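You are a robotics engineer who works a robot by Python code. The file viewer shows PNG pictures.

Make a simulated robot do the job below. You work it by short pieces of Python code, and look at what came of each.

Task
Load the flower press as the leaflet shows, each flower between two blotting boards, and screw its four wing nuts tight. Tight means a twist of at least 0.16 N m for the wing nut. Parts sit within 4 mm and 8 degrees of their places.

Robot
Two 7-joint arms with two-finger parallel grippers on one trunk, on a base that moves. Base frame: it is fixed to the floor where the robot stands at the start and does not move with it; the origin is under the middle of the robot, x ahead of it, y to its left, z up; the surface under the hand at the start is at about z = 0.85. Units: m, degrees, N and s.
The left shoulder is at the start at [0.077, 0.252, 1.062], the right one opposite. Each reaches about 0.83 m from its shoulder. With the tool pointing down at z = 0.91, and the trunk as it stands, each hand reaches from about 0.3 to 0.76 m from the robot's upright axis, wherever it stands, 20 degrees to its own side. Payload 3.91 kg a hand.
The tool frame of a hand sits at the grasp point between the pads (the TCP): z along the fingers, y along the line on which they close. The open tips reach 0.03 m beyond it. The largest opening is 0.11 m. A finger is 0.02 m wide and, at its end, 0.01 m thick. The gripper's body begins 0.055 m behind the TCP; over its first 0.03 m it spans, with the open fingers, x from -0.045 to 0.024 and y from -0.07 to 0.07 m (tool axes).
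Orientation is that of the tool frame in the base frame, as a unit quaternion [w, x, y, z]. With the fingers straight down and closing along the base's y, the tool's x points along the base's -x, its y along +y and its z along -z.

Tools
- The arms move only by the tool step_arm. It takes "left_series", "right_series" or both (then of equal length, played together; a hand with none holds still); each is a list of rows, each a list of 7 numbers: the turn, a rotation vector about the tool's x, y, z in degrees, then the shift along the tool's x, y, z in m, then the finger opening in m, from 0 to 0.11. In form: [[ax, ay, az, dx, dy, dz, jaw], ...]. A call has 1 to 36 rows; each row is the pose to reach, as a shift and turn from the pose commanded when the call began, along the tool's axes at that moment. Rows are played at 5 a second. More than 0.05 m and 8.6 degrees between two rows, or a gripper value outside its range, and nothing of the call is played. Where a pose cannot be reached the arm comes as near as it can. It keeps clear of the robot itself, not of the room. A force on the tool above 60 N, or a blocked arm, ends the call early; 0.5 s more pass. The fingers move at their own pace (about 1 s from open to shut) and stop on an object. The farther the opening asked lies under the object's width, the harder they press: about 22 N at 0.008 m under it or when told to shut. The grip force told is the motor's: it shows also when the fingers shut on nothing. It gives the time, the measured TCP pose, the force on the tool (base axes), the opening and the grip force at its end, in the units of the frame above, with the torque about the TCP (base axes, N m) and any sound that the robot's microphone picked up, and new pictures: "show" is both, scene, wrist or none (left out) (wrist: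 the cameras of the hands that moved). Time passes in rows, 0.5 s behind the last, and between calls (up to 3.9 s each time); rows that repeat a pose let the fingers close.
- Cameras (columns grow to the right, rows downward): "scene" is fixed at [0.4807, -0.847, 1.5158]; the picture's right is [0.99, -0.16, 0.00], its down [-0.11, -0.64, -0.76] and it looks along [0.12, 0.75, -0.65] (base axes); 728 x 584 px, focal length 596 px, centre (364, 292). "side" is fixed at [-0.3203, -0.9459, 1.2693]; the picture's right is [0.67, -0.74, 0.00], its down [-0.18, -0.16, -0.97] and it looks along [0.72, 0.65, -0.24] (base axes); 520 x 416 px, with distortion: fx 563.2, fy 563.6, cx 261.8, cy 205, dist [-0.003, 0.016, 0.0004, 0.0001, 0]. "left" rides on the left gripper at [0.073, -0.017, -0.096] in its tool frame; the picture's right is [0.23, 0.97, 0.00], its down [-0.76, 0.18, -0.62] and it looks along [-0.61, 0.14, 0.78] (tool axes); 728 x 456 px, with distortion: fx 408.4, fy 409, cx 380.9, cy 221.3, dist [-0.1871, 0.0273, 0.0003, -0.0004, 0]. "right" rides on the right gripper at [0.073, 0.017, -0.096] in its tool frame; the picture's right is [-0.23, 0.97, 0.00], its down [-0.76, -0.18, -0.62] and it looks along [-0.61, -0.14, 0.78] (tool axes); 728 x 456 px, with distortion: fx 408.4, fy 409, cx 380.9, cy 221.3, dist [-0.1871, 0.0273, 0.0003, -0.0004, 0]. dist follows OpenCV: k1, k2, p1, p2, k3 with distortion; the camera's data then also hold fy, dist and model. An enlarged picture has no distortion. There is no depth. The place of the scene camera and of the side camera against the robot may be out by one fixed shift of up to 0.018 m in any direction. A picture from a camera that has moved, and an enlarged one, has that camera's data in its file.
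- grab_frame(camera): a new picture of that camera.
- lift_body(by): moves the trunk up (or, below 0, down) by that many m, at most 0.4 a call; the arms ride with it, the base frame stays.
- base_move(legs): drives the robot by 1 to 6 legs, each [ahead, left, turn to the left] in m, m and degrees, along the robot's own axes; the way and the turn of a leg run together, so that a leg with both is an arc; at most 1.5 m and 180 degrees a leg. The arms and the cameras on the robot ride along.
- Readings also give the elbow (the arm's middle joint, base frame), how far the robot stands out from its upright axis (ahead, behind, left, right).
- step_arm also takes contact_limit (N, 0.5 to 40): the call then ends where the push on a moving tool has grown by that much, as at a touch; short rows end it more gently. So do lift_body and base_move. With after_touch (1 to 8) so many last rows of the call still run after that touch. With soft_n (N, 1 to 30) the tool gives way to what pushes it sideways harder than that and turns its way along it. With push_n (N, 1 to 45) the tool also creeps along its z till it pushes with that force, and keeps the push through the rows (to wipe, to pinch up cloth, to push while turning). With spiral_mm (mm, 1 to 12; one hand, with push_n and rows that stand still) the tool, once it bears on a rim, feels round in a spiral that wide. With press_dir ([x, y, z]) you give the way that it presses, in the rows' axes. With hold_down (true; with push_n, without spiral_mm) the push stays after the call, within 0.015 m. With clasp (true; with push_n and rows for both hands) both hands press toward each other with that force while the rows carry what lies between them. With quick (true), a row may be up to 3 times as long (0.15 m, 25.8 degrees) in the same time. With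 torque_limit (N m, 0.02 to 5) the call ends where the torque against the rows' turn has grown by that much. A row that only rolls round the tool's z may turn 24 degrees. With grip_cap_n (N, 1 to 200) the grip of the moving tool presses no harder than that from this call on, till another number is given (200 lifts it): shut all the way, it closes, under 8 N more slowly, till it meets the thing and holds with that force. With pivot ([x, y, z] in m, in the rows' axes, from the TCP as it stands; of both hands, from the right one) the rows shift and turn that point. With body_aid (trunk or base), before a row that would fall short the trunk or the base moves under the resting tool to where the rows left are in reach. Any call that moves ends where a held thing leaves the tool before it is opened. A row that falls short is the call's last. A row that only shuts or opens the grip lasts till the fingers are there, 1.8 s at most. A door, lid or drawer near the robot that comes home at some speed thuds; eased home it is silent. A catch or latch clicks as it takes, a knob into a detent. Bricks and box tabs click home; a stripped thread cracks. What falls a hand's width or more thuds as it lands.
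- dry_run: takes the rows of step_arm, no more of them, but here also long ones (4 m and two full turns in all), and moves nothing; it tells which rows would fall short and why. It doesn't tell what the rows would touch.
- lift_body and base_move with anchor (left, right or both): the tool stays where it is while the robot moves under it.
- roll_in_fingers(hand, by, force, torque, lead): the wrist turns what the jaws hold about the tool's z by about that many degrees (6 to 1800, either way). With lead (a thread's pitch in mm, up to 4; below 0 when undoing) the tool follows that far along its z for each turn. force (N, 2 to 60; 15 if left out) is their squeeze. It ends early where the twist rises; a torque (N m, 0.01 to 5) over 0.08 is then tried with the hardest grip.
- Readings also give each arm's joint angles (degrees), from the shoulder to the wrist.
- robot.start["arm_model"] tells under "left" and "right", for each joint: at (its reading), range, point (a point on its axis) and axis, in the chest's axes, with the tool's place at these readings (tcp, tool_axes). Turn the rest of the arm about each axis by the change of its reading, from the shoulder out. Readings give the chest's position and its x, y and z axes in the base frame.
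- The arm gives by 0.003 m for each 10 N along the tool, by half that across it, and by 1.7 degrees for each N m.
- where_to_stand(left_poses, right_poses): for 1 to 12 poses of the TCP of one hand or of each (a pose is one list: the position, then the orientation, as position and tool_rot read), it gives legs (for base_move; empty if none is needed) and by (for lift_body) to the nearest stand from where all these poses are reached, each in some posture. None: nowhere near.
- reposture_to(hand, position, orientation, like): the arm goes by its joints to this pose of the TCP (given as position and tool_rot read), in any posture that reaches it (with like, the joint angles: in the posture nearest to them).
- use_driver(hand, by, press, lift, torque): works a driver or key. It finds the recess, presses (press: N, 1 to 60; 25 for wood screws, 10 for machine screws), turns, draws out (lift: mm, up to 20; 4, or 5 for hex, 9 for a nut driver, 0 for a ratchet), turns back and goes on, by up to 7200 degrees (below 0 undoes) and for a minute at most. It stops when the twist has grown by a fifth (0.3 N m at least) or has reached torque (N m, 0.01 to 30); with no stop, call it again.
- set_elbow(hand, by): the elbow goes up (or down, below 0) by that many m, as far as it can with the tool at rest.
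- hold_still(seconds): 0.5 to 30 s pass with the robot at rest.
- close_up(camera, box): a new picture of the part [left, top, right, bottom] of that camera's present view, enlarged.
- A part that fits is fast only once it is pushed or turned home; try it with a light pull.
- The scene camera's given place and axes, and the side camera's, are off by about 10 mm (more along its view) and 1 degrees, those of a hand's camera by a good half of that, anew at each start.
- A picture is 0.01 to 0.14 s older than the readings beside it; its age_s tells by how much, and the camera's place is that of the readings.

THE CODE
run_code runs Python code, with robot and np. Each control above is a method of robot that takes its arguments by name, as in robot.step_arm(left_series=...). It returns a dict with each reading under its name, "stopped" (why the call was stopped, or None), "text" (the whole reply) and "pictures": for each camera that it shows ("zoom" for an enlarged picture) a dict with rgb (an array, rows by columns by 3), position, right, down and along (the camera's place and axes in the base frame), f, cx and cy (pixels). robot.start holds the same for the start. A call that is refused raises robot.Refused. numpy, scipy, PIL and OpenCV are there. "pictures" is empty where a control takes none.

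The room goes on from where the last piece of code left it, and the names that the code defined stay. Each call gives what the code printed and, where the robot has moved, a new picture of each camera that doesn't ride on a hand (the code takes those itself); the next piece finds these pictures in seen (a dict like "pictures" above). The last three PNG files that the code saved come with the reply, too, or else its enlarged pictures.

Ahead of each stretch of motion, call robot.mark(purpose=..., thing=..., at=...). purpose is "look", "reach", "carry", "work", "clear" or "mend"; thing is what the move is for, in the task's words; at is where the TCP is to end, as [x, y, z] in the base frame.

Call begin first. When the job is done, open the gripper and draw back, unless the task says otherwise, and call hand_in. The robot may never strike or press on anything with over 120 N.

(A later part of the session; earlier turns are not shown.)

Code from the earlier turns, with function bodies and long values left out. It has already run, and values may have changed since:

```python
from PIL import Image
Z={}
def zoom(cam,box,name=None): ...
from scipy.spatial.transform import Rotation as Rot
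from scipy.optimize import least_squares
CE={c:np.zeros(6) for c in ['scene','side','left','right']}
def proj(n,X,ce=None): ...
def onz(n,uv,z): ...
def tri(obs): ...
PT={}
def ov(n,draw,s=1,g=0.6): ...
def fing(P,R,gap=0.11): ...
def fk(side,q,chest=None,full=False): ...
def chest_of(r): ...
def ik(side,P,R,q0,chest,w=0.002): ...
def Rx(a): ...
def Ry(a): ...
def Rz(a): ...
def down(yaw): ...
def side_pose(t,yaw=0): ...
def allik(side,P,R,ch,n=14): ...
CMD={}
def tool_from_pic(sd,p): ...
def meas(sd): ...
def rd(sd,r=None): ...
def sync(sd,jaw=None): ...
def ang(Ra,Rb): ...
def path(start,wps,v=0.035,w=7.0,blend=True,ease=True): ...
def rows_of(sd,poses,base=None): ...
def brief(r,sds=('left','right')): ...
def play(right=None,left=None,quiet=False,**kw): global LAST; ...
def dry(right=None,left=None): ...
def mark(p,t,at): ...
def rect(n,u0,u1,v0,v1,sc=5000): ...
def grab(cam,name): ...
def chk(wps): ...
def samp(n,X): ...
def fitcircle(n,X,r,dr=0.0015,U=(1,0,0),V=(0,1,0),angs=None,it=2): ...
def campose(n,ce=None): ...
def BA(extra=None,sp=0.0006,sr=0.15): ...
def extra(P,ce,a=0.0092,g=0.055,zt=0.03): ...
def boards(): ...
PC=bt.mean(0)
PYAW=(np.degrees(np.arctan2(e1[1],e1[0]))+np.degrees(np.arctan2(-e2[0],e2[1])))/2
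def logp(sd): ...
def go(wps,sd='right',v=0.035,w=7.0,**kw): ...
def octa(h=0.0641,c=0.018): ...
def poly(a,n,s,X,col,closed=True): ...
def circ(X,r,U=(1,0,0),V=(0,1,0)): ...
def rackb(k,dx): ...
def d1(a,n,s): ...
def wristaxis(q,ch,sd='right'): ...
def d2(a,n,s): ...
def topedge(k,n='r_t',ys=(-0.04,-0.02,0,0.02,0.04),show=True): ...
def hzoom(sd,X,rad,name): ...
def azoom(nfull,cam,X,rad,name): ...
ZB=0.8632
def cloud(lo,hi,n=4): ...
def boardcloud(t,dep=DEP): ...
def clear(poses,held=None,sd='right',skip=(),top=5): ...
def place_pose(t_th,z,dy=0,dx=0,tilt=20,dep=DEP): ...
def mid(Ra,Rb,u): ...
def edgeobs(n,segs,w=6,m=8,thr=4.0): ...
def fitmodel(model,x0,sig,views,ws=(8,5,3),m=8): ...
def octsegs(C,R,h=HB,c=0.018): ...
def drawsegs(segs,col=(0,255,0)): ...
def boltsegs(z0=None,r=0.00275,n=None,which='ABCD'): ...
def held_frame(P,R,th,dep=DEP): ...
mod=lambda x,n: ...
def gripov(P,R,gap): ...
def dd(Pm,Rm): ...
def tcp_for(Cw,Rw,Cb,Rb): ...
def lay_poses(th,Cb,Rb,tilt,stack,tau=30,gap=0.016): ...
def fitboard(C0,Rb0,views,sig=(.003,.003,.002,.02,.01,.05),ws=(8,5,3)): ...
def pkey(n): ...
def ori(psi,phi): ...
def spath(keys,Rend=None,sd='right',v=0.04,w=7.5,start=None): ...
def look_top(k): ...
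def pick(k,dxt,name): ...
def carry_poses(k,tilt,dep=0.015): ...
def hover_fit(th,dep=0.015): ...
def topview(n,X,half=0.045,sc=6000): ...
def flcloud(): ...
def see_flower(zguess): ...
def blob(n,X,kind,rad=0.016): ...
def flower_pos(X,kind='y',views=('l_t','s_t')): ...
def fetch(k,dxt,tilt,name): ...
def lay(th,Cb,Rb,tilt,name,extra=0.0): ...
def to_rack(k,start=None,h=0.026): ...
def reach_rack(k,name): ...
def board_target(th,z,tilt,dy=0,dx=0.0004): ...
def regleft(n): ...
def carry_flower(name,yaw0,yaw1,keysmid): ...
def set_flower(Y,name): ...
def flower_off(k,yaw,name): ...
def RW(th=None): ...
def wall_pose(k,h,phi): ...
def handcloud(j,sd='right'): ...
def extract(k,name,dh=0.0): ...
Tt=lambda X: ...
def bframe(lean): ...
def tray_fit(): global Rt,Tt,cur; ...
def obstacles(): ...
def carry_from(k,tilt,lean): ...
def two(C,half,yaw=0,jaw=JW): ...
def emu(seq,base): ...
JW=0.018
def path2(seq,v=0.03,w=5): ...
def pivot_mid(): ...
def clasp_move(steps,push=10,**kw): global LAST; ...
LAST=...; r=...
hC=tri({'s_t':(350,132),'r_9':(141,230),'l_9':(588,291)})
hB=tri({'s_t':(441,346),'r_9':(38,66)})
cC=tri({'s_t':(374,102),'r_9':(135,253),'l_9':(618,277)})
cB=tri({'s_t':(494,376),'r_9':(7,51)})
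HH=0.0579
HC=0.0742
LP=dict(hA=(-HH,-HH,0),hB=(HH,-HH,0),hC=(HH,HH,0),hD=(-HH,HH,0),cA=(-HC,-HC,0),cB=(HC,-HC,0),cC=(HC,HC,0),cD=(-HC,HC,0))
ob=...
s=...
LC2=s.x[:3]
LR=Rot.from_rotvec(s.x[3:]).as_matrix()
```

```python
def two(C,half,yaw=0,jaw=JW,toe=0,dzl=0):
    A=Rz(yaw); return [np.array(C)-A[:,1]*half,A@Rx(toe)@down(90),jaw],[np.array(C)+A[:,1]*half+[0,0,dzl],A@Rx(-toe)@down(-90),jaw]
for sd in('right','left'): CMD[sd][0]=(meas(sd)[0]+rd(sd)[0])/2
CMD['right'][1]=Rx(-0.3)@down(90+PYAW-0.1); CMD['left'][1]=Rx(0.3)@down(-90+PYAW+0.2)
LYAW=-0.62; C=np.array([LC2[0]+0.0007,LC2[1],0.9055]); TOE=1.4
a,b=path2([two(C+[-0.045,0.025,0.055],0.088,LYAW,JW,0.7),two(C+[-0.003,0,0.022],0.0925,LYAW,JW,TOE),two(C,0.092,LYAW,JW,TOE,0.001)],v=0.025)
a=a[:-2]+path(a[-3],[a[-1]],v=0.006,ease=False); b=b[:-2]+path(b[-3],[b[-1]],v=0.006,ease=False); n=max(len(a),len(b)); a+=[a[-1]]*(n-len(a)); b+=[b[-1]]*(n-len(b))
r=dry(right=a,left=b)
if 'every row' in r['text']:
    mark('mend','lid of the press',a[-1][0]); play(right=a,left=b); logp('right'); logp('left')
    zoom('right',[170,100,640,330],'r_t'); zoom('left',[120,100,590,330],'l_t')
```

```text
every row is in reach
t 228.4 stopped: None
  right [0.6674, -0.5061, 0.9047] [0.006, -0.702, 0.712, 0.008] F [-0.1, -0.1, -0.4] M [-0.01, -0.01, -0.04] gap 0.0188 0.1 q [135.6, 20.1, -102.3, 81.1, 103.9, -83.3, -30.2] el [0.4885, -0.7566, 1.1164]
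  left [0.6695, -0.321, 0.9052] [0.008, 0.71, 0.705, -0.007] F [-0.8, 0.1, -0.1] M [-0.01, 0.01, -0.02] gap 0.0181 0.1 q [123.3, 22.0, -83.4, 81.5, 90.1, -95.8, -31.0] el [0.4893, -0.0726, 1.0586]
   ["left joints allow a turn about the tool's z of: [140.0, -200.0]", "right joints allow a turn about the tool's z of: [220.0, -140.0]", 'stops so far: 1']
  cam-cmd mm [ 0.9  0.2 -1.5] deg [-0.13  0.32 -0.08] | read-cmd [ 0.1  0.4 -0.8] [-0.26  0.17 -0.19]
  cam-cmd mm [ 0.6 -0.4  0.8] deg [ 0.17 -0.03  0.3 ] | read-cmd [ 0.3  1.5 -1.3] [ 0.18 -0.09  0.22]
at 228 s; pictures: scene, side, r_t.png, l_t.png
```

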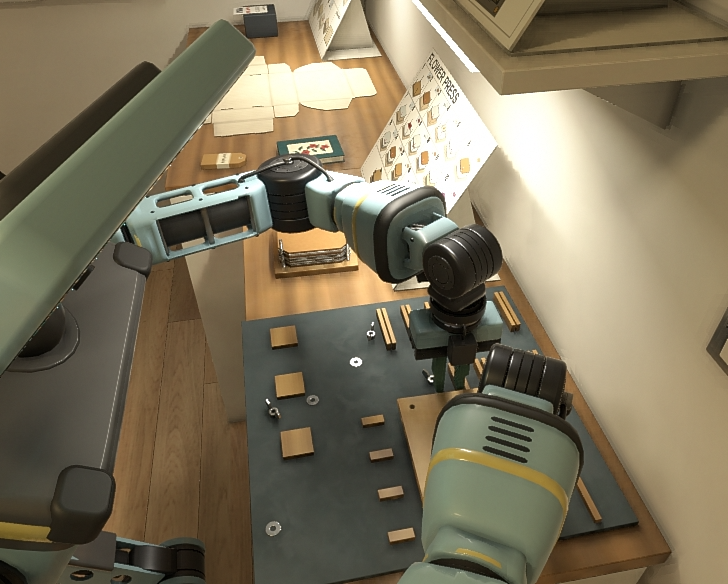

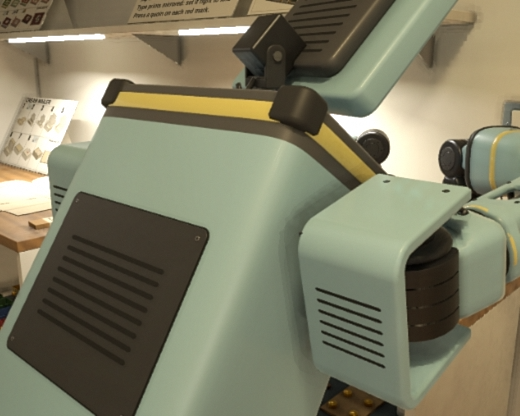

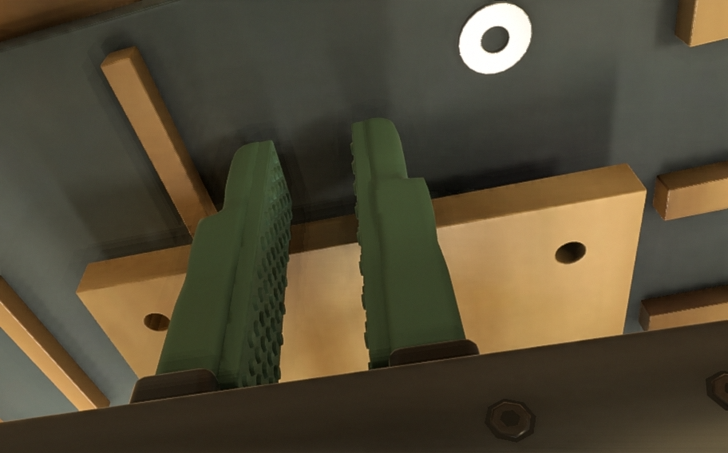

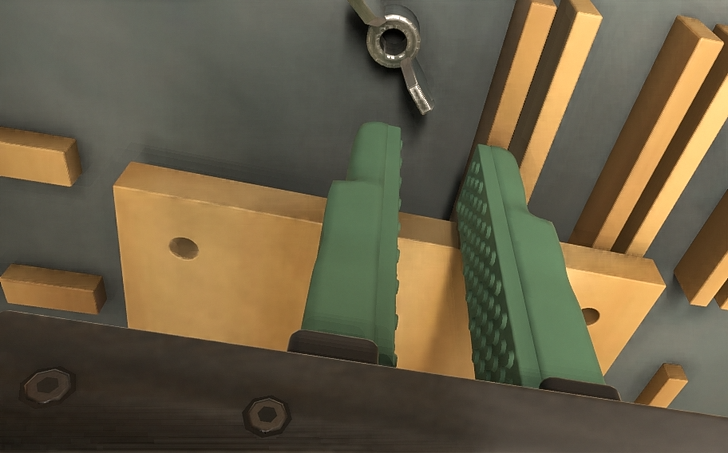

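```python
for sd,n,ob in(('right','r_t',[('hA',(570,252)),('cA',(645,189)),('cB',(77,292)),('hB',(158,322))]),('left','l_t',[('hD',(183,248)),('cD',(114,185)),('cC',(666,285)),('hC',(588,317))])):
    s=least_squares(lambda x: np.concatenate([proj(n,x[:3]+Rot.from_rotvec([-0.022,x[3],x[4]]).apply(LP[k]))-uv for k,uv in ob]),[*LC2,0,0],x_scale=0.01)
    P,R=tool_from_pic(sd,Z[n]); e=s.x[:3]+Rot.from_rotvec([-0.022,s.x[3],s.x[4]]).apply([0,HC*(1 if sd=='left' else -1),0]); print(sd,s.x[:3],np.degrees(s.x[3:]),np.round(s.fun,1),'edge in tool',R.T@(e-P))
```

```text
right [ 0.6676 -0.4146  0.8855] [0.8837 0.3054] [ 0.4 -0.8 -0.1  0.7  0.8  0.9 -1.2 -0.9] edge in tool [-0.0171  0.0003  0.0173]
left [ 0.6675 -0.4143  0.8872] [ 0.4515 -0.6966] [ 0.2 -0.5 -0.3  0.4 -0.1  0.8  0.2 -0.9] edge in tool [-0.0168 -0.0013  0.0221]
at 228 s; pictures: none, as the robot has not moved
```

```python
a,b=path2([two(C,0.092-0.0072,LYAW,JW,TOE,0.0005)],v=0.005)
mark('mend','lid of the press',a[-1][0]); play(right=a,left=b)
r=clasp_move([(np.zeros(3),[0,0,0])]*6,push=24); logp('right'); logp('left')
if r['left_contact_force'][1]>18:
    r=clasp_move([(np.array([0,0,h]),[0,0,0]) for h in(0.001,0.004,0.008,0.012,0.015)],push=24); logp('right'); logp('left')
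zoom('right',[170,100,640,330],'r_t'); zoom('left',[120,100,590,330],'l_t');
```

```text
t 229.4 stopped: None
  right [0.6672, -0.4997, 0.9043] [0.006, -0.702, 0.712, 0.008] F [-0.1, -3.4, 0.0] M [-0.1, 0.0, 0.02] gap 0.0188 0.1 q [135.4, 19.0, -102.1, 80.3, 103.9, -83.6, -29.9] el [0.4861, -0.751, 1.1201]
  left [0.6697, -0.3292, 0.9064] [0.007, 0.71, 0.704, -0.009] F [1.2, 2.8, -0.1] M [0.08, 0.02, -0.03] gap 0.0181 0.1 q [123.3, 21.0, -83.2, 80.7, 90.1, -95.8, -30.7] el [0.4873, -0.0764, 1.0592]
   ["left joints allow a turn about the tool's z of: [140.0, -200.0]", "right joints allow a turn about the tool's z of: [220.0, -140.0]", 'stops so far: 1']
t 230.9 stopped: None
  left [0.6706, -0.3299, 0.9053] [-0.001, 0.708, 0.707, -0.001] F [-1.3, 24.2, 1.7] M [0.54, 0.06, -0.22] gap 0.0181 0.1 q [123.5, 20.0, -83.5, 79.7, 89.6, -96.8, -30.5] el [0.4919, -0.0841, 1.0608]
  right [0.6683, -0.4985, 0.9051] [-0.004, -0.702, 0.713, -0.001] F [-0.6, -23.4, 1.8] M [-0.56, -0.01, 0.12] gap 0.0188 0.1 q [135.5, 18.0, -102.3, 79.2, 103.4, -84.8, -29.7] el [0.4887, -0.7487, 1.1193]
   ["left joints allow a turn about the tool's z of: [140.0, -200.0]", "right joints allow a turn about the tool's z of: [220.0, -140.0]", 'stops so far: 1']
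  cam-cmd mm [ 2.6 -0.3  0.4] deg [-1.87  0.21 -0.28] | read-cmd [ 1.   0.8 -0.4] [-1.8   0.26 -0.27]
  cam-cmd mm [ 1.4 -1.   1. ] deg [1.28 0.15 0.63] | read-cmd [ 1.4 -0.2 -0.7] [1.4  0.15 0.54]
t 232.2 stopped: None
  left [0.6707, -0.33, 0.919] [-0.001, 0.708, 0.706, -0.001] F [0.0, 23.1, 0.0] M [0.51, 0.06, -0.13] gap 0.0181 0.1 q [124.5, 19.8, -82.7, 79.3, 90.3, -98.1, -30.7] el [0.4906, -0.0838, 1.0681]
  right [0.6693, -0.4997, 0.9187] [-0.004, -0.702, 0.713, -0.002] F [-0.7, -23.5, -0.4] M [-0.58, -0.03, 0.15] gap 0.0188 0.0 q [136.4, 17.9, -101.4, 78.8, 104.0, -86.2, -29.9] el [0.4866, -0.7478, 1.1267]
   ["left joints allow a turn about the tool's z of: [140.0, -200.0]", "right joints allow a turn about the tool's z of: [220.0, -140.0]", 'stops so far: 1']
  cam-cmd mm [ 2.5 -0.1 -2.7] deg [-1.98  0.16 -0.28] | read-cmd [ 2.  -0.4 -1.8] [-1.88  0.18 -0.27]
  cam-cmd mm [ 1.  -0.6 -1.6] deg [1.44 0.04 0.39] | read-cmd [ 1.5 -0.3 -2. ] [1.4  0.15 0.46]
at 232 s; pictures: scene, side, r_t.png, l_t.png
```

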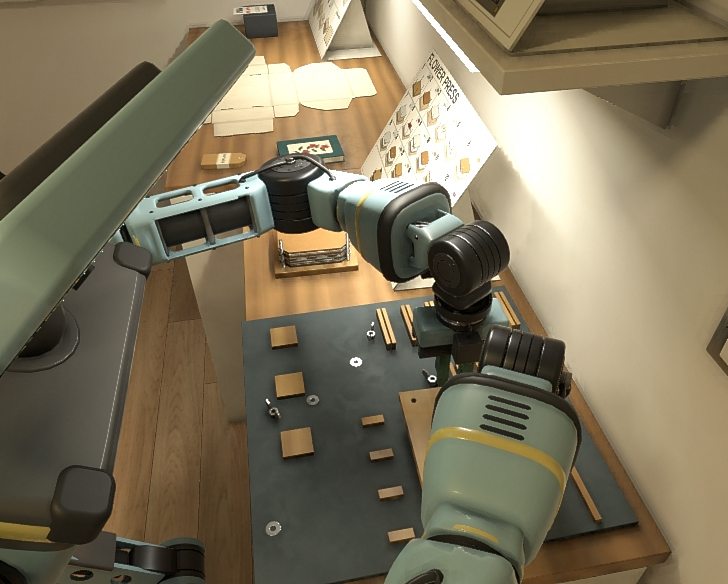

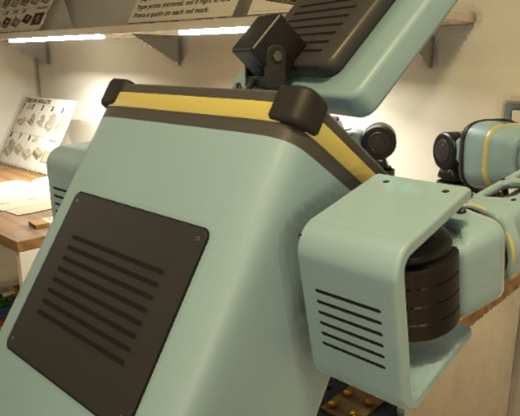

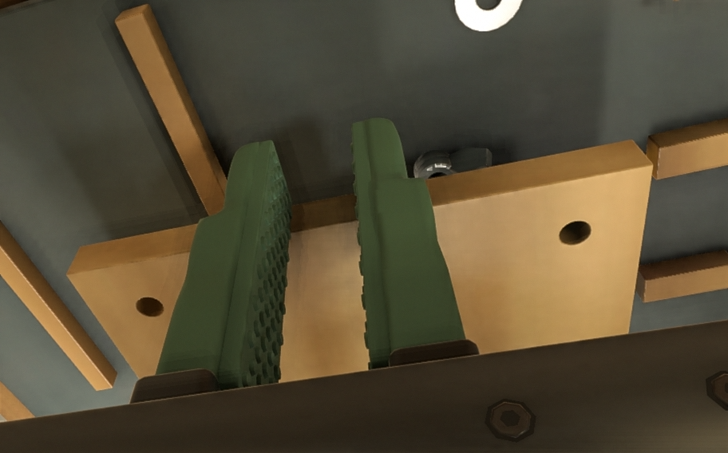

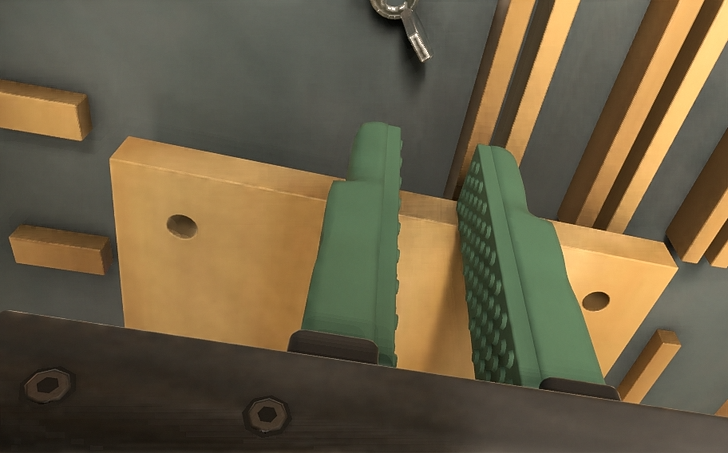

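```python
import inspect
print(CE)
print(LAST['text'])
grab('scene','s_a'); grab('left','l_a'); grab('right','r_a')
```

```text
{'scene': array([-0.0101, -0.0096, -0.0033, -0.0124, -0.0077,  0.0105]), 'side': array([-0.0125,  0.0012,  0.0204, -0.004 , -0.007 , -0.0049]), 'left': array([-0.0049, -0.0023, -0.0021,  0.0048, -0.0013,  0.0007]), 'right': array([ 0.0002, -0.0016, -0.0021, -0.0027, -0.004 , -0.004 ]), ('l', 0.3399, 0.1101, 1.2104): array([-0.0003,  0.0002, -0.0007, -0.0001, -0.0029, -0.001 ]), ('r', 0.3376, -0.2545, 1.2664): array([ 0.0004, -0.0001, -0.0004,  0.0001,  0.0002, -0.0019]), ('l', 0.4526, 0.3546, 1.0702): array([-0.0007, -0.0003, -0.0005,  0.0028,  0.0002,  0.0004]), ('l', 0.3489, 0.3554, 1.069): array([ 0.0001,  0.0001,  0.0001, -0.002 ,  0.0005,  0.0011]), ('r', 0.4227, -0.4034, 1.1357): array([ 0.0001,  0.0002, -0.    , -0.0013,  0.0006, -0.0002]), ('r', 0.527, -0.4024, 1.1356): array([ 0.0009,  0.0002, -0.0006,  0.0002,  0.0032, -0.0002]), ('lx', 'l_h1'): array([-0.0001, -0.0004,  0.0002,  0.0034,  0.0008, -0.0009])}
time: 232.2
left_position: [0.6707, -0.33, 0.919]
left_tool_rot: [-0.001, 0.708, 0.706, -0.001]
left_contact_force: [0.0, 23.1, 0.0]
left_moment: [0.51, 0.06, -0.13]
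left_finger_gap: 0.0181
left_finger_force: 0.1
left_joint angles: [124.5, 19.8, -82.7, 79.3, 90.3, -98.1, -30.7]
left_elbow: [0.4906, -0.0838, 1.0681]
right_position: [0.6693, -0.4997, 0.9187]
right_tool_rot: [-0.004, -0.702, 0.713, -0.002]
right_contact_force: [-0.7, -23.5, -0.4]
right_moment: [-0.58, -0.03, 0.15]
right_finger_gap: 0.0188
right_finger_force: 0.0
right_joint angles: [136.4, 17.9, -101.4, 78.8, 104.0, -86.2, -29.9]
right_elbow: [0.4866, -0.7478, 1.1267]
left joints allow a turn about the tool's z of: [140.0, -200.0]
right joints allow a turn about the tool's z of: [220.0, -140.0]
trunk travel left (down, up): [-0.317, 0.197]
robot x, y, heading: [0.092, -0.4213, 0.2]
stands out: [0.637, 0.313, 0.407, 0.399]
chest position: [0.1509, -0.4218, 1.0638]
chest axes: [[0.8406, 0.0021, -0.5416], [-0.0025, 1.0, 0.0], [0.5416, 0.0014, 0.8406]]
stops so far: 1
at 232 s; pictures: s_a.png, l_a.png, r_a.png
```

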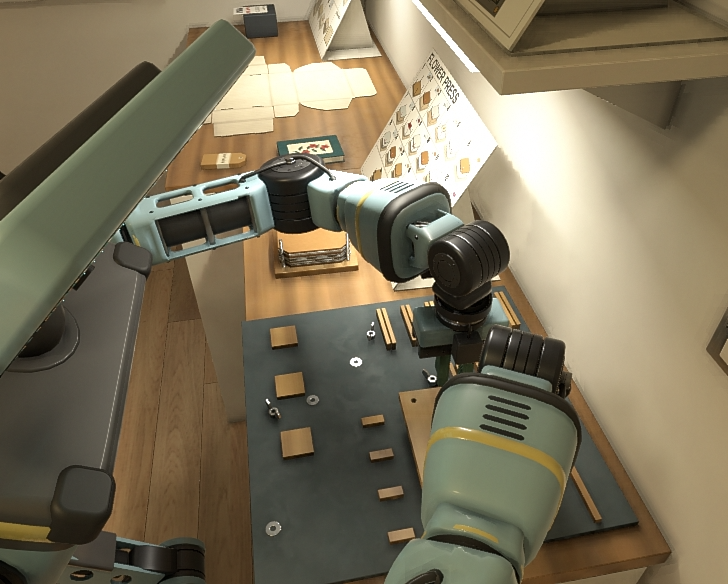

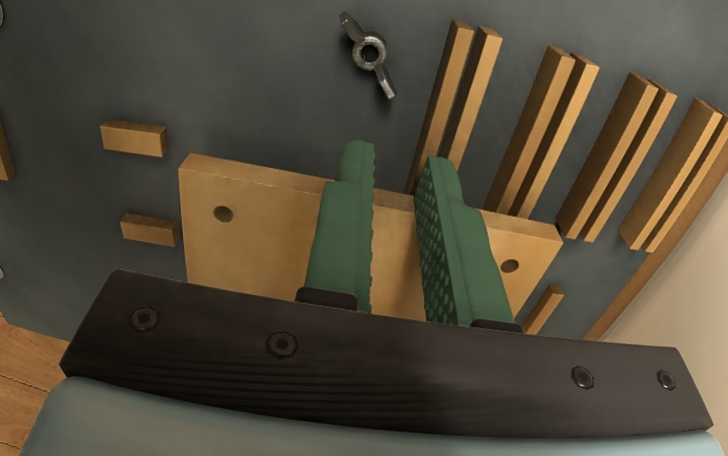

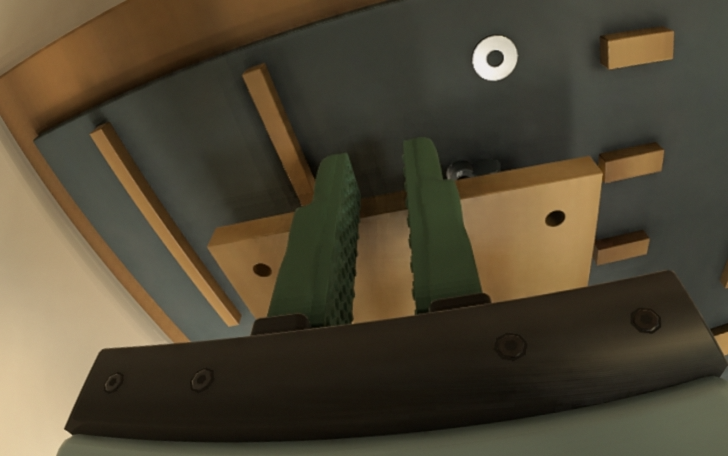

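```python
zoom('right',[170,30,640,330],'r_l1'); zoom('left',[120,30,590,330],'l_l1')
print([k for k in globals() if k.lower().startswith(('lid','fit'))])
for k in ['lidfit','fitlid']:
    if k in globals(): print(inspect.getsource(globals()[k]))
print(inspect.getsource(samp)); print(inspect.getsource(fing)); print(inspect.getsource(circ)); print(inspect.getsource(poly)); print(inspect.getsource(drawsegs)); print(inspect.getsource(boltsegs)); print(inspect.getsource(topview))
```

```text
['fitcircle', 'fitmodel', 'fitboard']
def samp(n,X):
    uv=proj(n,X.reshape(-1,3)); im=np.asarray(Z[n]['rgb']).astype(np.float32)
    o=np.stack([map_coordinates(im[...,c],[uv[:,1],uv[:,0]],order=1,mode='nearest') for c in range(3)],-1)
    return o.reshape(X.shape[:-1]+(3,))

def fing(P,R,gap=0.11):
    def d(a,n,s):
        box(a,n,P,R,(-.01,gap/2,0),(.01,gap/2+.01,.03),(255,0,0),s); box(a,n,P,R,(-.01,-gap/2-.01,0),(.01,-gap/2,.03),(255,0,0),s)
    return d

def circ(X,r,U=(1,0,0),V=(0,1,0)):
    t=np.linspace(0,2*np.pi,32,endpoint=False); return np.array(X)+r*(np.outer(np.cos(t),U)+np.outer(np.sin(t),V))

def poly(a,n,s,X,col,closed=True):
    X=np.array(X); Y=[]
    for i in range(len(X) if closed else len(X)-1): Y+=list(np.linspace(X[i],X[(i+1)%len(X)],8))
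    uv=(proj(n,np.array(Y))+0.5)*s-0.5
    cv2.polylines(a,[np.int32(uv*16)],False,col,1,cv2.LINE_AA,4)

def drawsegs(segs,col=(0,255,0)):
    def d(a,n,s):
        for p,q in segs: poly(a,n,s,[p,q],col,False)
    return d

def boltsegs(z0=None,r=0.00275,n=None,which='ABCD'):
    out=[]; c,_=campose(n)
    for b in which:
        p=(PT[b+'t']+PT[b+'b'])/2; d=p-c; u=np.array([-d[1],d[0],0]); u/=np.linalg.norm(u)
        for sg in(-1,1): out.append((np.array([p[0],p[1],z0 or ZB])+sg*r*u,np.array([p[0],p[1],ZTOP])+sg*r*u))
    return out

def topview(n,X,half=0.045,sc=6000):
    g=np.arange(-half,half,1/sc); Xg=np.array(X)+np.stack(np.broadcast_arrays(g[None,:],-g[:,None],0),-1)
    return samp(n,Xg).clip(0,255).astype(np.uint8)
at 232 s; pictures: r_l1.png, l_l1.png
```

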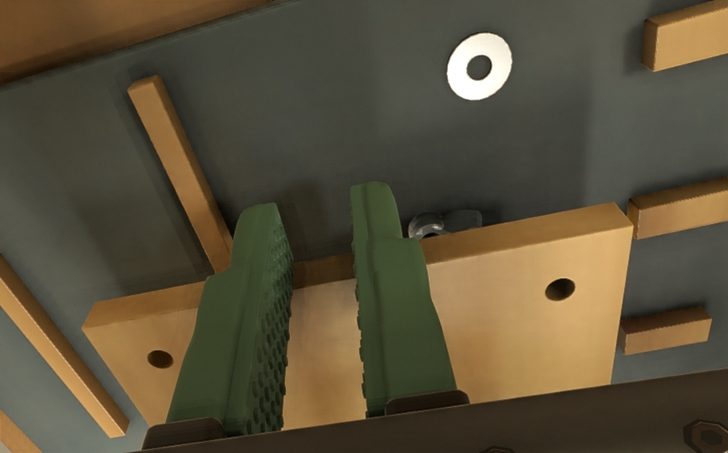

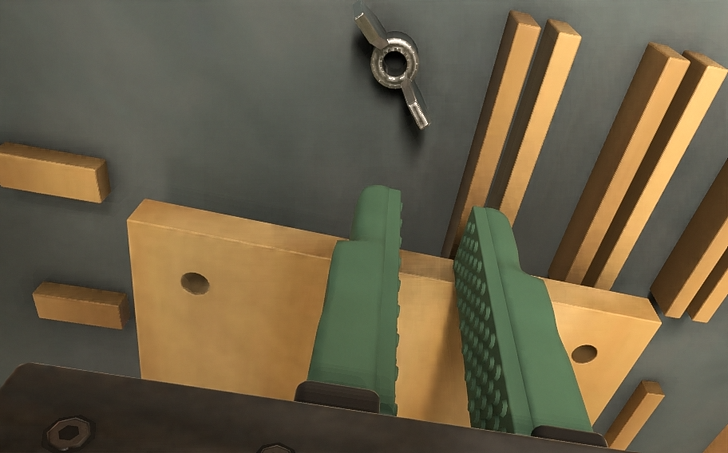

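```python
def lidpose(obs,x0,which=None,verbose=True):
    def res(x):
        R=Rot.from_rotvec(np.radians(x[3:6])).as_matrix()
        return np.concatenate([proj(n,x[:3]+R@np.array(LP[k]))-np.array(uv) for n,o in obs.items() if which is None or n in which for k,uv in o.items()])
    s=least_squares(res,x0,x_scale=[1e-3]*3+[1]*3)
    if verbose: print(which,np.round(s.x[:3],4),np.round(s.x[3:],2),'res',np.round(np.abs(s.fun).max(),1))
    return s.x
ob1={'r_l1':dict(hA=(560,290),hB=(160,359),cA=(633,224),cB=(82,328)),'l_l1':dict(hD=(195,283),hC=(584,354),cD=(127,220),cC=(661,322))}
x1=lidpose(ob1,[0.669,-0.4145,0.9,0,0,0])
lidpose(ob1,x1,['r_l1']); lidpose(ob1,x1,['l_l1'])
for sd in('right','left'):
    P,R=meas(sd); print(sd,np.round(P,4),np.round(np.degrees(Rot.from_matrix(R@CMD[sd][1].T).as_rotvec()),2))
d=np.array([-0.06,0.086,0.06])
r=dry(right=[[CMD['right'][0]+d*u,CMD['right'][1],JW] for u in(0.33,0.66,1)],left=[[CMD['left'][0]+d*u,CMD['left'][1],JW] for u in(0.33,0.66,1)])
```

```text
None [ 0.6682 -0.4148  0.8983] [-1.44 -0.02 -0.11] res 3.0
['r_l1'] [ 0.6685 -0.4157  0.9014] [0.45 1.66 0.76] res 1.5
['l_l1'] [ 0.6675 -0.4145  0.8985] [-1.35 -0.43 -0.2 ] res 1.0
right [ 0.6698 -0.4994  0.9178] [-1.98  0.16 -0.28]
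left [ 0.6701 -0.3303  0.9194] [1.44 0.04 0.39]
every row is in reach
at 232 s; pictures: scene, side
```

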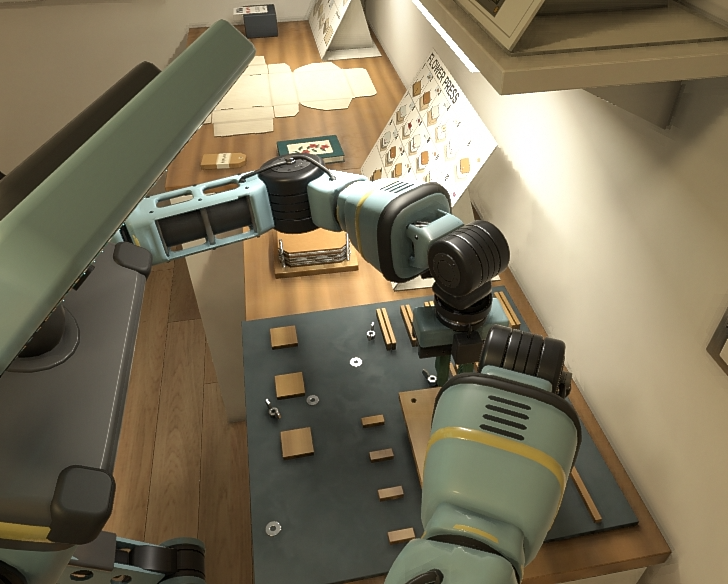

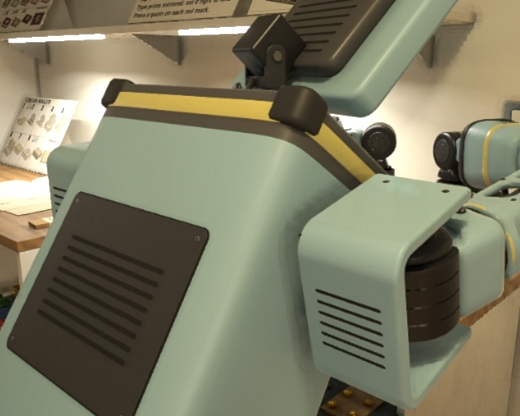

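```python
d=np.array([-0.094,0.026,0.055]); w=np.array([1.4,0,-0.9])
n=24; u=np.arange(1,n+1)/n
def ease(u,a=0.2):
    vv=np.minimum(1,np.minimum(np.linspace(0,1,1001),1-np.linspace(0,1,1001))/a); s=np.cumsum(vv); s=(s-s[0])/(s[-1]-s[0]); return np.interp(u,np.linspace(0,1,1001),s)
s=ease(u); sz=np.sin(s*np.pi/2); sh=1-np.cos(s*np.pi/2); sz=0.5*(sz+s); sh=0.5*(sh+s)
steps=[(np.array([d[0]*a,d[1]*a,d[2]*b]),w*c) for a,b,c in zip(sh,sz,s)]
print(np.round(np.linalg.norm(np.diff([k[0] for k in steps],axis=0),axis=1)*1e3,1))
mark('carry','lid',[0.5171,-0.022,0.974])
r=clasp_move(steps,push=24)
zoom('right',[170,30,640,330],'r_l2'); zoom('left',[120,30,590,330],'l_l2')
```

```text
[1.4 2.4 3.5 4.6 5.1 5.2 5.4 5.6 5.8 5.9 6.1 6.2 6.3 6.5 6.5 6.6 6.7 6.7 6.3 4.9 3.5 2.1 0.7]
t 237.3 stopped: None
  left [0.5768, -0.3038, 0.9772] [-0.01, 0.714, 0.7, 0.008] F [1.4, 24.5, -0.3] M [0.58, 0.02, -0.09] gap 0.0181 0.0 q [128.1, 29.3, -77.0, 102.5, 98.0, -105.6, -16.5] el [0.4726, -0.0306, 1.0891]
  right [0.573, -0.473, 0.9708] [0.004, -0.697, 0.717, 0.008] F [-2.0, -25.0, -1.9] M [-0.61, -0.02, 0.16] gap 0.0188 0.1 q [141.8, 21.9, -95.2, 98.8, 108.3, -88.5, -12.2] el [0.473, -0.7687, 1.1553]
   ["left joints allow a turn about the tool's z of: [150.0, -190.0]", "right joints allow a turn about the tool's z of: [200.0, -160.0]", 'stops so far: 1']
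at 237 s; pictures: scene, side, r_l2.png, l_l2.png
```

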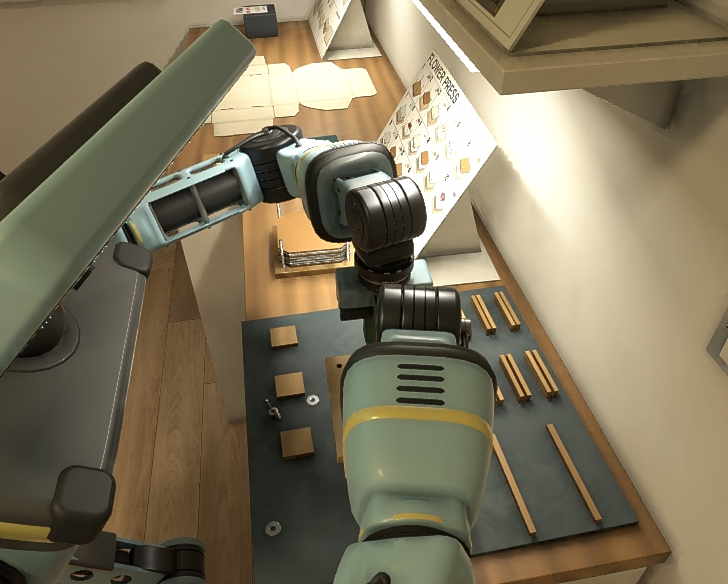

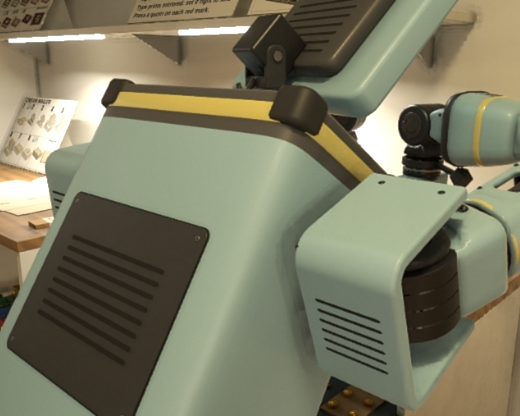

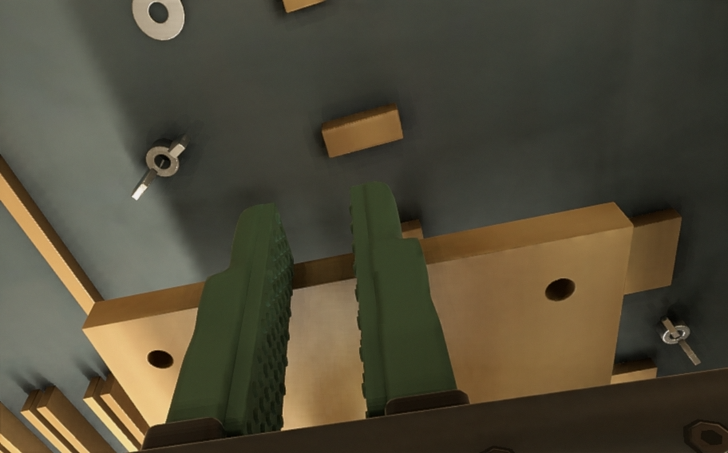

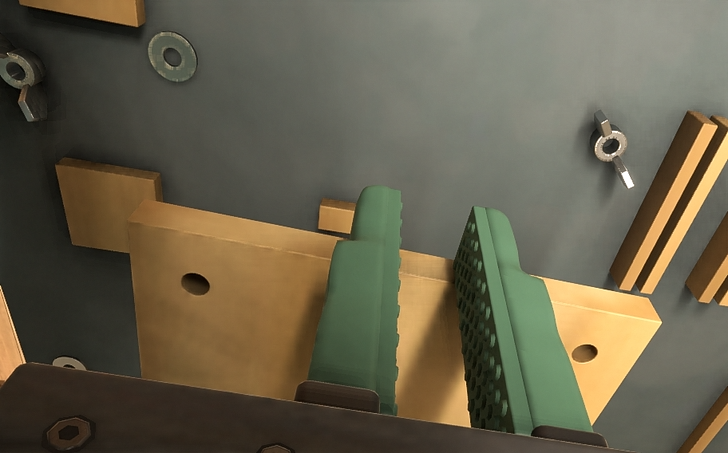

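```python
ob2={'r_l2':dict(hA=(560,290),hB=(160,359),cA=(633,224),cB=(82,328)),'l_l2':dict(hD=(195.5,283.5),hC=(584,353.5),cD=(128,220),cC=(661,321))}
x2=lidpose(ob2,[0.574,-0.389,0.953,0,0,-1])
WA={'w1':(0.549,-0.239,0.8587),'w2':(0.478,-0.2995,0.8587),'w3':(0.617,-0.52,0.8587),'w4':(0.41,-0.48,0.8587)}
NU={'n1':(0.425,-0.31,0.865),'n2':(0.64,-0.295,0.865),'n4':(0.585,-0.19,0.865),'n3':(0.64,-0.475,0.865)}
grab('left','l_b'); grab('right','r_b')
for n in('l_b','r_b'):
    for k,X in {**WA,**NU}.items():
        uv=proj(n,np.array(X)); print(n,k,np.round(uv))
```

```text
None [ 0.5751 -0.3891  0.9536] [ 0.44  0.22 -1.12] res 3.2
l_b w1 [359. -44.]
l_b w2 [209.  52.]
l_b w3 [378. 342.]
l_b w4 [134. 271.]
l_b n1 [116.  63.]
l_b n2 [503. 106.]
l_b n4 [ 460. -129.]
l_b n3 [418. 319.]
r_b w1 [477. 333.]
r_b w2 [560. 272.]
r_b w3 [275.  24.]
r_b w4 [675.  20.]
r_b n1 [629. 255.]
r_b n2 [360. 319.]
r_b n4 [446. 373.]
r_b n3 [265. 120.]
at 237 s; pictures: l_b.png, r_b.png
```

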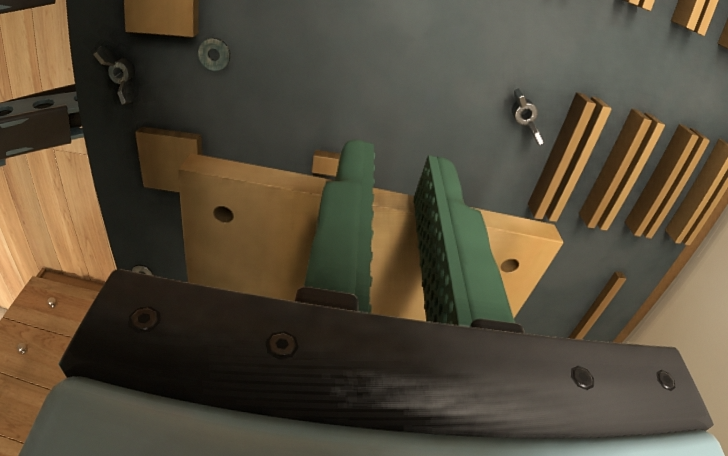

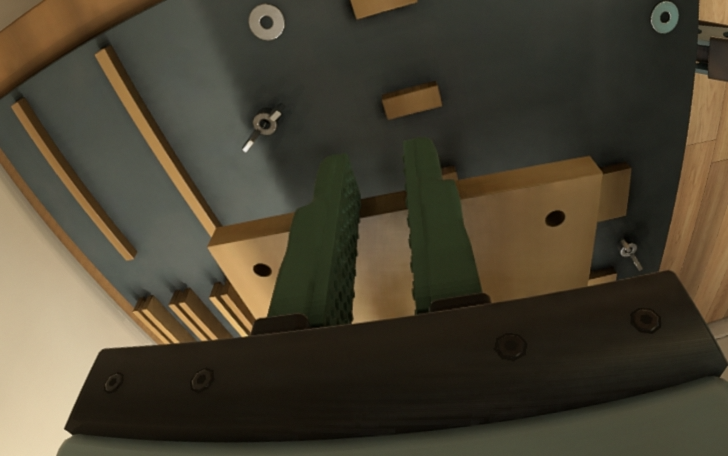

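```python
def zc(cam,uv,h,name):
    W,H=(728,456) if cam in('left','right') else ((728,584) if cam=='scene' else (520,416))
    hw=h*W/H; u=min(max(uv[0],hw),W-hw); v=min(max(uv[1],h),H-h)
    p=robot.close_up(camera=cam,box=[int(u-hw),int(v-h),int(u+hw),int(v+h)])['pictures']['zoom']; Z[name]=p; return p
for k,uv in dict(n3=(264,126),w3=(266,21),w4=(664,18),n1=(628,251)).items(): zc('right',uv,38,'r_b'+k)
for k,uv in dict(w2=(213,54),n1=(118,73),n2=(526,115)).items(): zc('left',uv,38,'l_b'+k)
def sheet(names,fn,cols=3,sc=0.6,g=0.7):
    ims=[np.array(Image.fromarray((Z[n]['rgb'] if isinstance(n,str) else n).astype(np.uint8)).resize((int(728*sc),int(456*sc)),Image.LANCZOS)) for n in names]
    while len(ims)%cols: ims.append(np.zeros_like(ims[0]))
    a=np.vstack([np.hstack(ims[i:i+cols]) for i in range(0,len(ims),cols)]); Image.fromarray((255*(a/255.)**g).astype(np.uint8)).save(fn)
sheet(['r_bn3','r_bw3','r_bw4','r_bn1','l_bw2','l_bn1','l_bn2'],'sh.png')
print([Z[n]['rgb'].shape for n in ['r_bn3','l_bn2']])
```

```text
[(453, 728, 3), (453, 728, 3)]
at 237 s; pictures: sh.png
```

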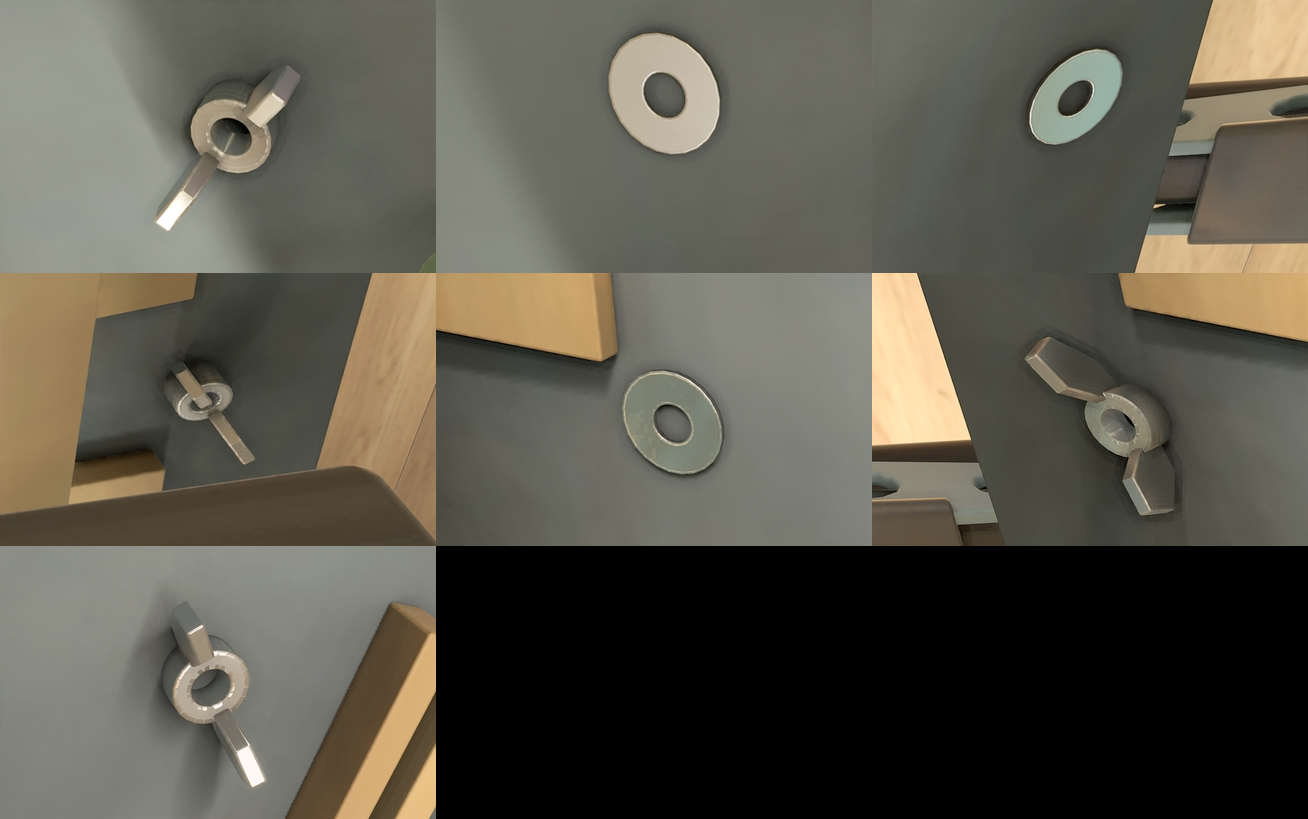

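```python
mark('carry','lid',[0.515,-0.022,0.972])
r=robot.base_move(legs=[[-0.0564,0.452,0]]); LAST=r; brief(r); print(r['robot x, y, heading'])
zoom('right',[170,30,640,330],'r_l3'); zoom('left',[120,30,590,330],'l_l3')
```

```text
t 252.8 stopped: None
  left [0.5163, 0.1491, 0.9777] [-0.011, 0.713, 0.701, 0.007] F [0.5, 24.5, 0.1] M [0.53, 0.03, -0.1] gap 0.0181 0.0 q [128.1, 29.4, -77.0, 102.6, 98.0, -105.5, -16.6] el [0.4078, 0.4191, 1.0872]
  right [0.514, -0.0211, 0.9714] [0.005, -0.699, 0.715, 0.01] F [-2.0, -24.0, -1.9] M [-0.59, -0.05, 0.18] gap 0.0188 0.1 q [141.8, 21.9, -95.1, 98.8, 108.4, -88.5, -12.2] el [0.4161, -0.3166, 1.1555]
   ['stops so far: 1']
[0.0343, 0.0281, 0.2]
at 253 s; pictures: scene, side, r_l3.png, l_l3.png
```

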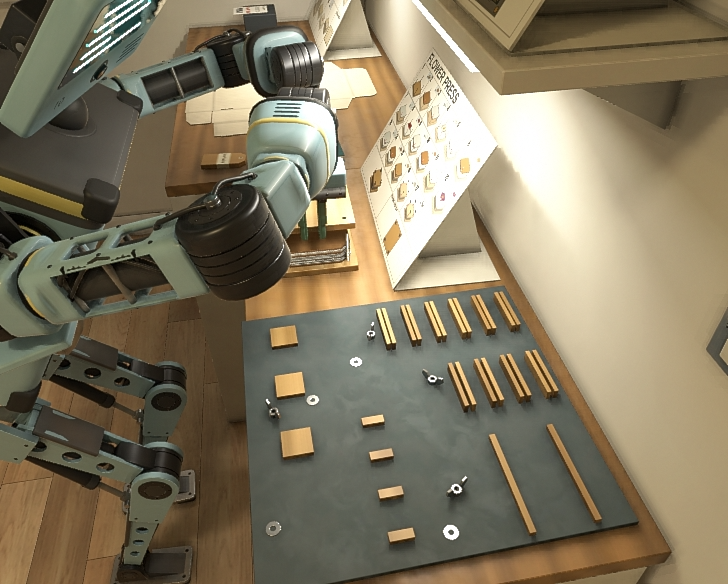

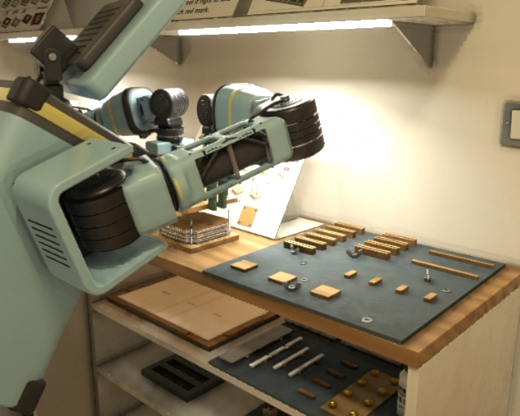

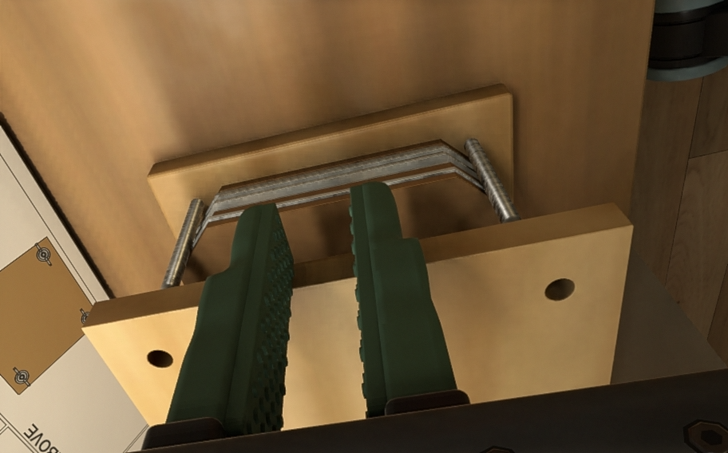

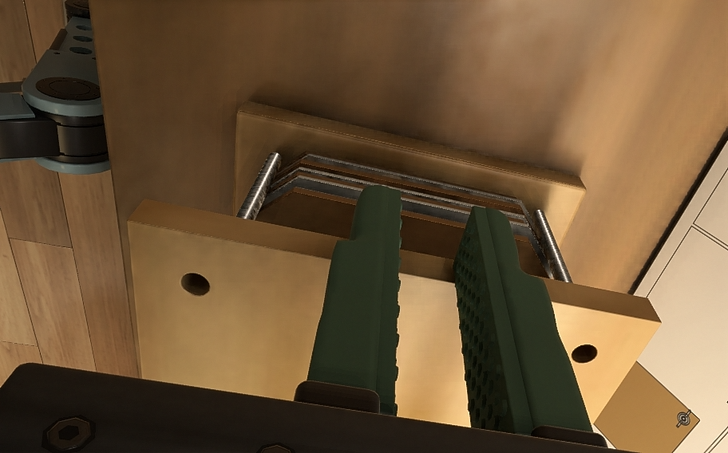

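```python
print({k:np.round(v,4) for k,v in PT.items() if k[0] in 'ABCD' or k.startswith('b')}); print(list(PT))
zoom('scene',[265,180,385,276],'s_l3'); zoom('side',[150,185,250,265],'d_l3')
def lidsegs(x,n=None):
    R=Rot.from_rotvec(np.radians(x[3:6])).as_matrix(); h=0.0742
    c=[x[:3]+R@np.array(LP[k]) for k in('cA','cB','cC','cD')]; b=[p-R[:,2]*0.012 for p in c]
    return [(c[i],c[(i+1)%4]) for i in range(4)]+[(b[i],b[(i+1)%4]) for i in range(4)]+[(c[i],b[i]) for i in range(4)]
ob3={'r_l3':dict(hA=(559.5,289.5),hB=(160,359),cA=(633,224),cB=(82,327.5)),'l_l3':dict(hD=(195.5,284),hC=(584,353.5),cD=(128,220.5),cC=(661,321.5))}
x3=lidpose(ob3,[0.515,0.063,0.953,0,0,-1])
def dr(x):
    def d(a,n,s):
        drawsegs(lidsegs(x))(a,n,s); drawsegs(boltsegs(n=n),(255,0,0))(a,n,s)
        R=Rot.from_rotvec(np.radians(x[3:6])).as_matrix()
        for k in 'ABCD': poly(a,n,s,circ(x[:3]+R@np.array(LP['h'+k]),0.0039),(0,255,0))
        drawsegs(lidsegs(np.array([PC[0],PC[1],ZB,0,0,PYAW]))[:4],(255,0,255))(a,n,s)
    return d
Image.fromarray(np.vstack([ov('r_l3',dr(x3),1.6),ov('l_l3',dr(x3),1.6)])).save('o1.png')
Image.fromarray(np.hstack([ov('s_l3',dr(x3),1.0)[:580],np.array(Image.fromarray(ov('d_l3',dr(x3),1.0)).resize((725,580)))])).save('o2.png')
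```

```text
{'At': array([0.4583, 0.006 , 0.9231]), 'Bt': array([0.5739, 0.0039, 0.9231]), 'Ct': array([0.576 , 0.1196, 0.9233]), 'Dt': array([0.4604, 0.1219, 0.9233]), 'Ab': array([0.4581, 0.006 , 0.864 ]), 'Bb': array([0.574 , 0.004 , 0.8639]), 'Cb': array([0.5762, 0.1197, 0.8639]), 'Db': array([0.4603, 0.122 , 0.8638])}
['At', 'Bt', 'Ct', 'Dt', 'Ab', 'Bb', 'Cb', 'Db', 'cA', 'cB', 'cC', 'cD', 'cAb', 'cBb', 'red', 'daisy', 'purple', 'w1', 'w2', 'w3', 'w4', 'm1', 'hD', 'hC', 'hB', 'hA']
None [0.5143 0.0647 0.9543] [ 0.47  0.15 -0.62] res 4.0
at 253 s; pictures: d_l3.png, o1.png, o2.png
```

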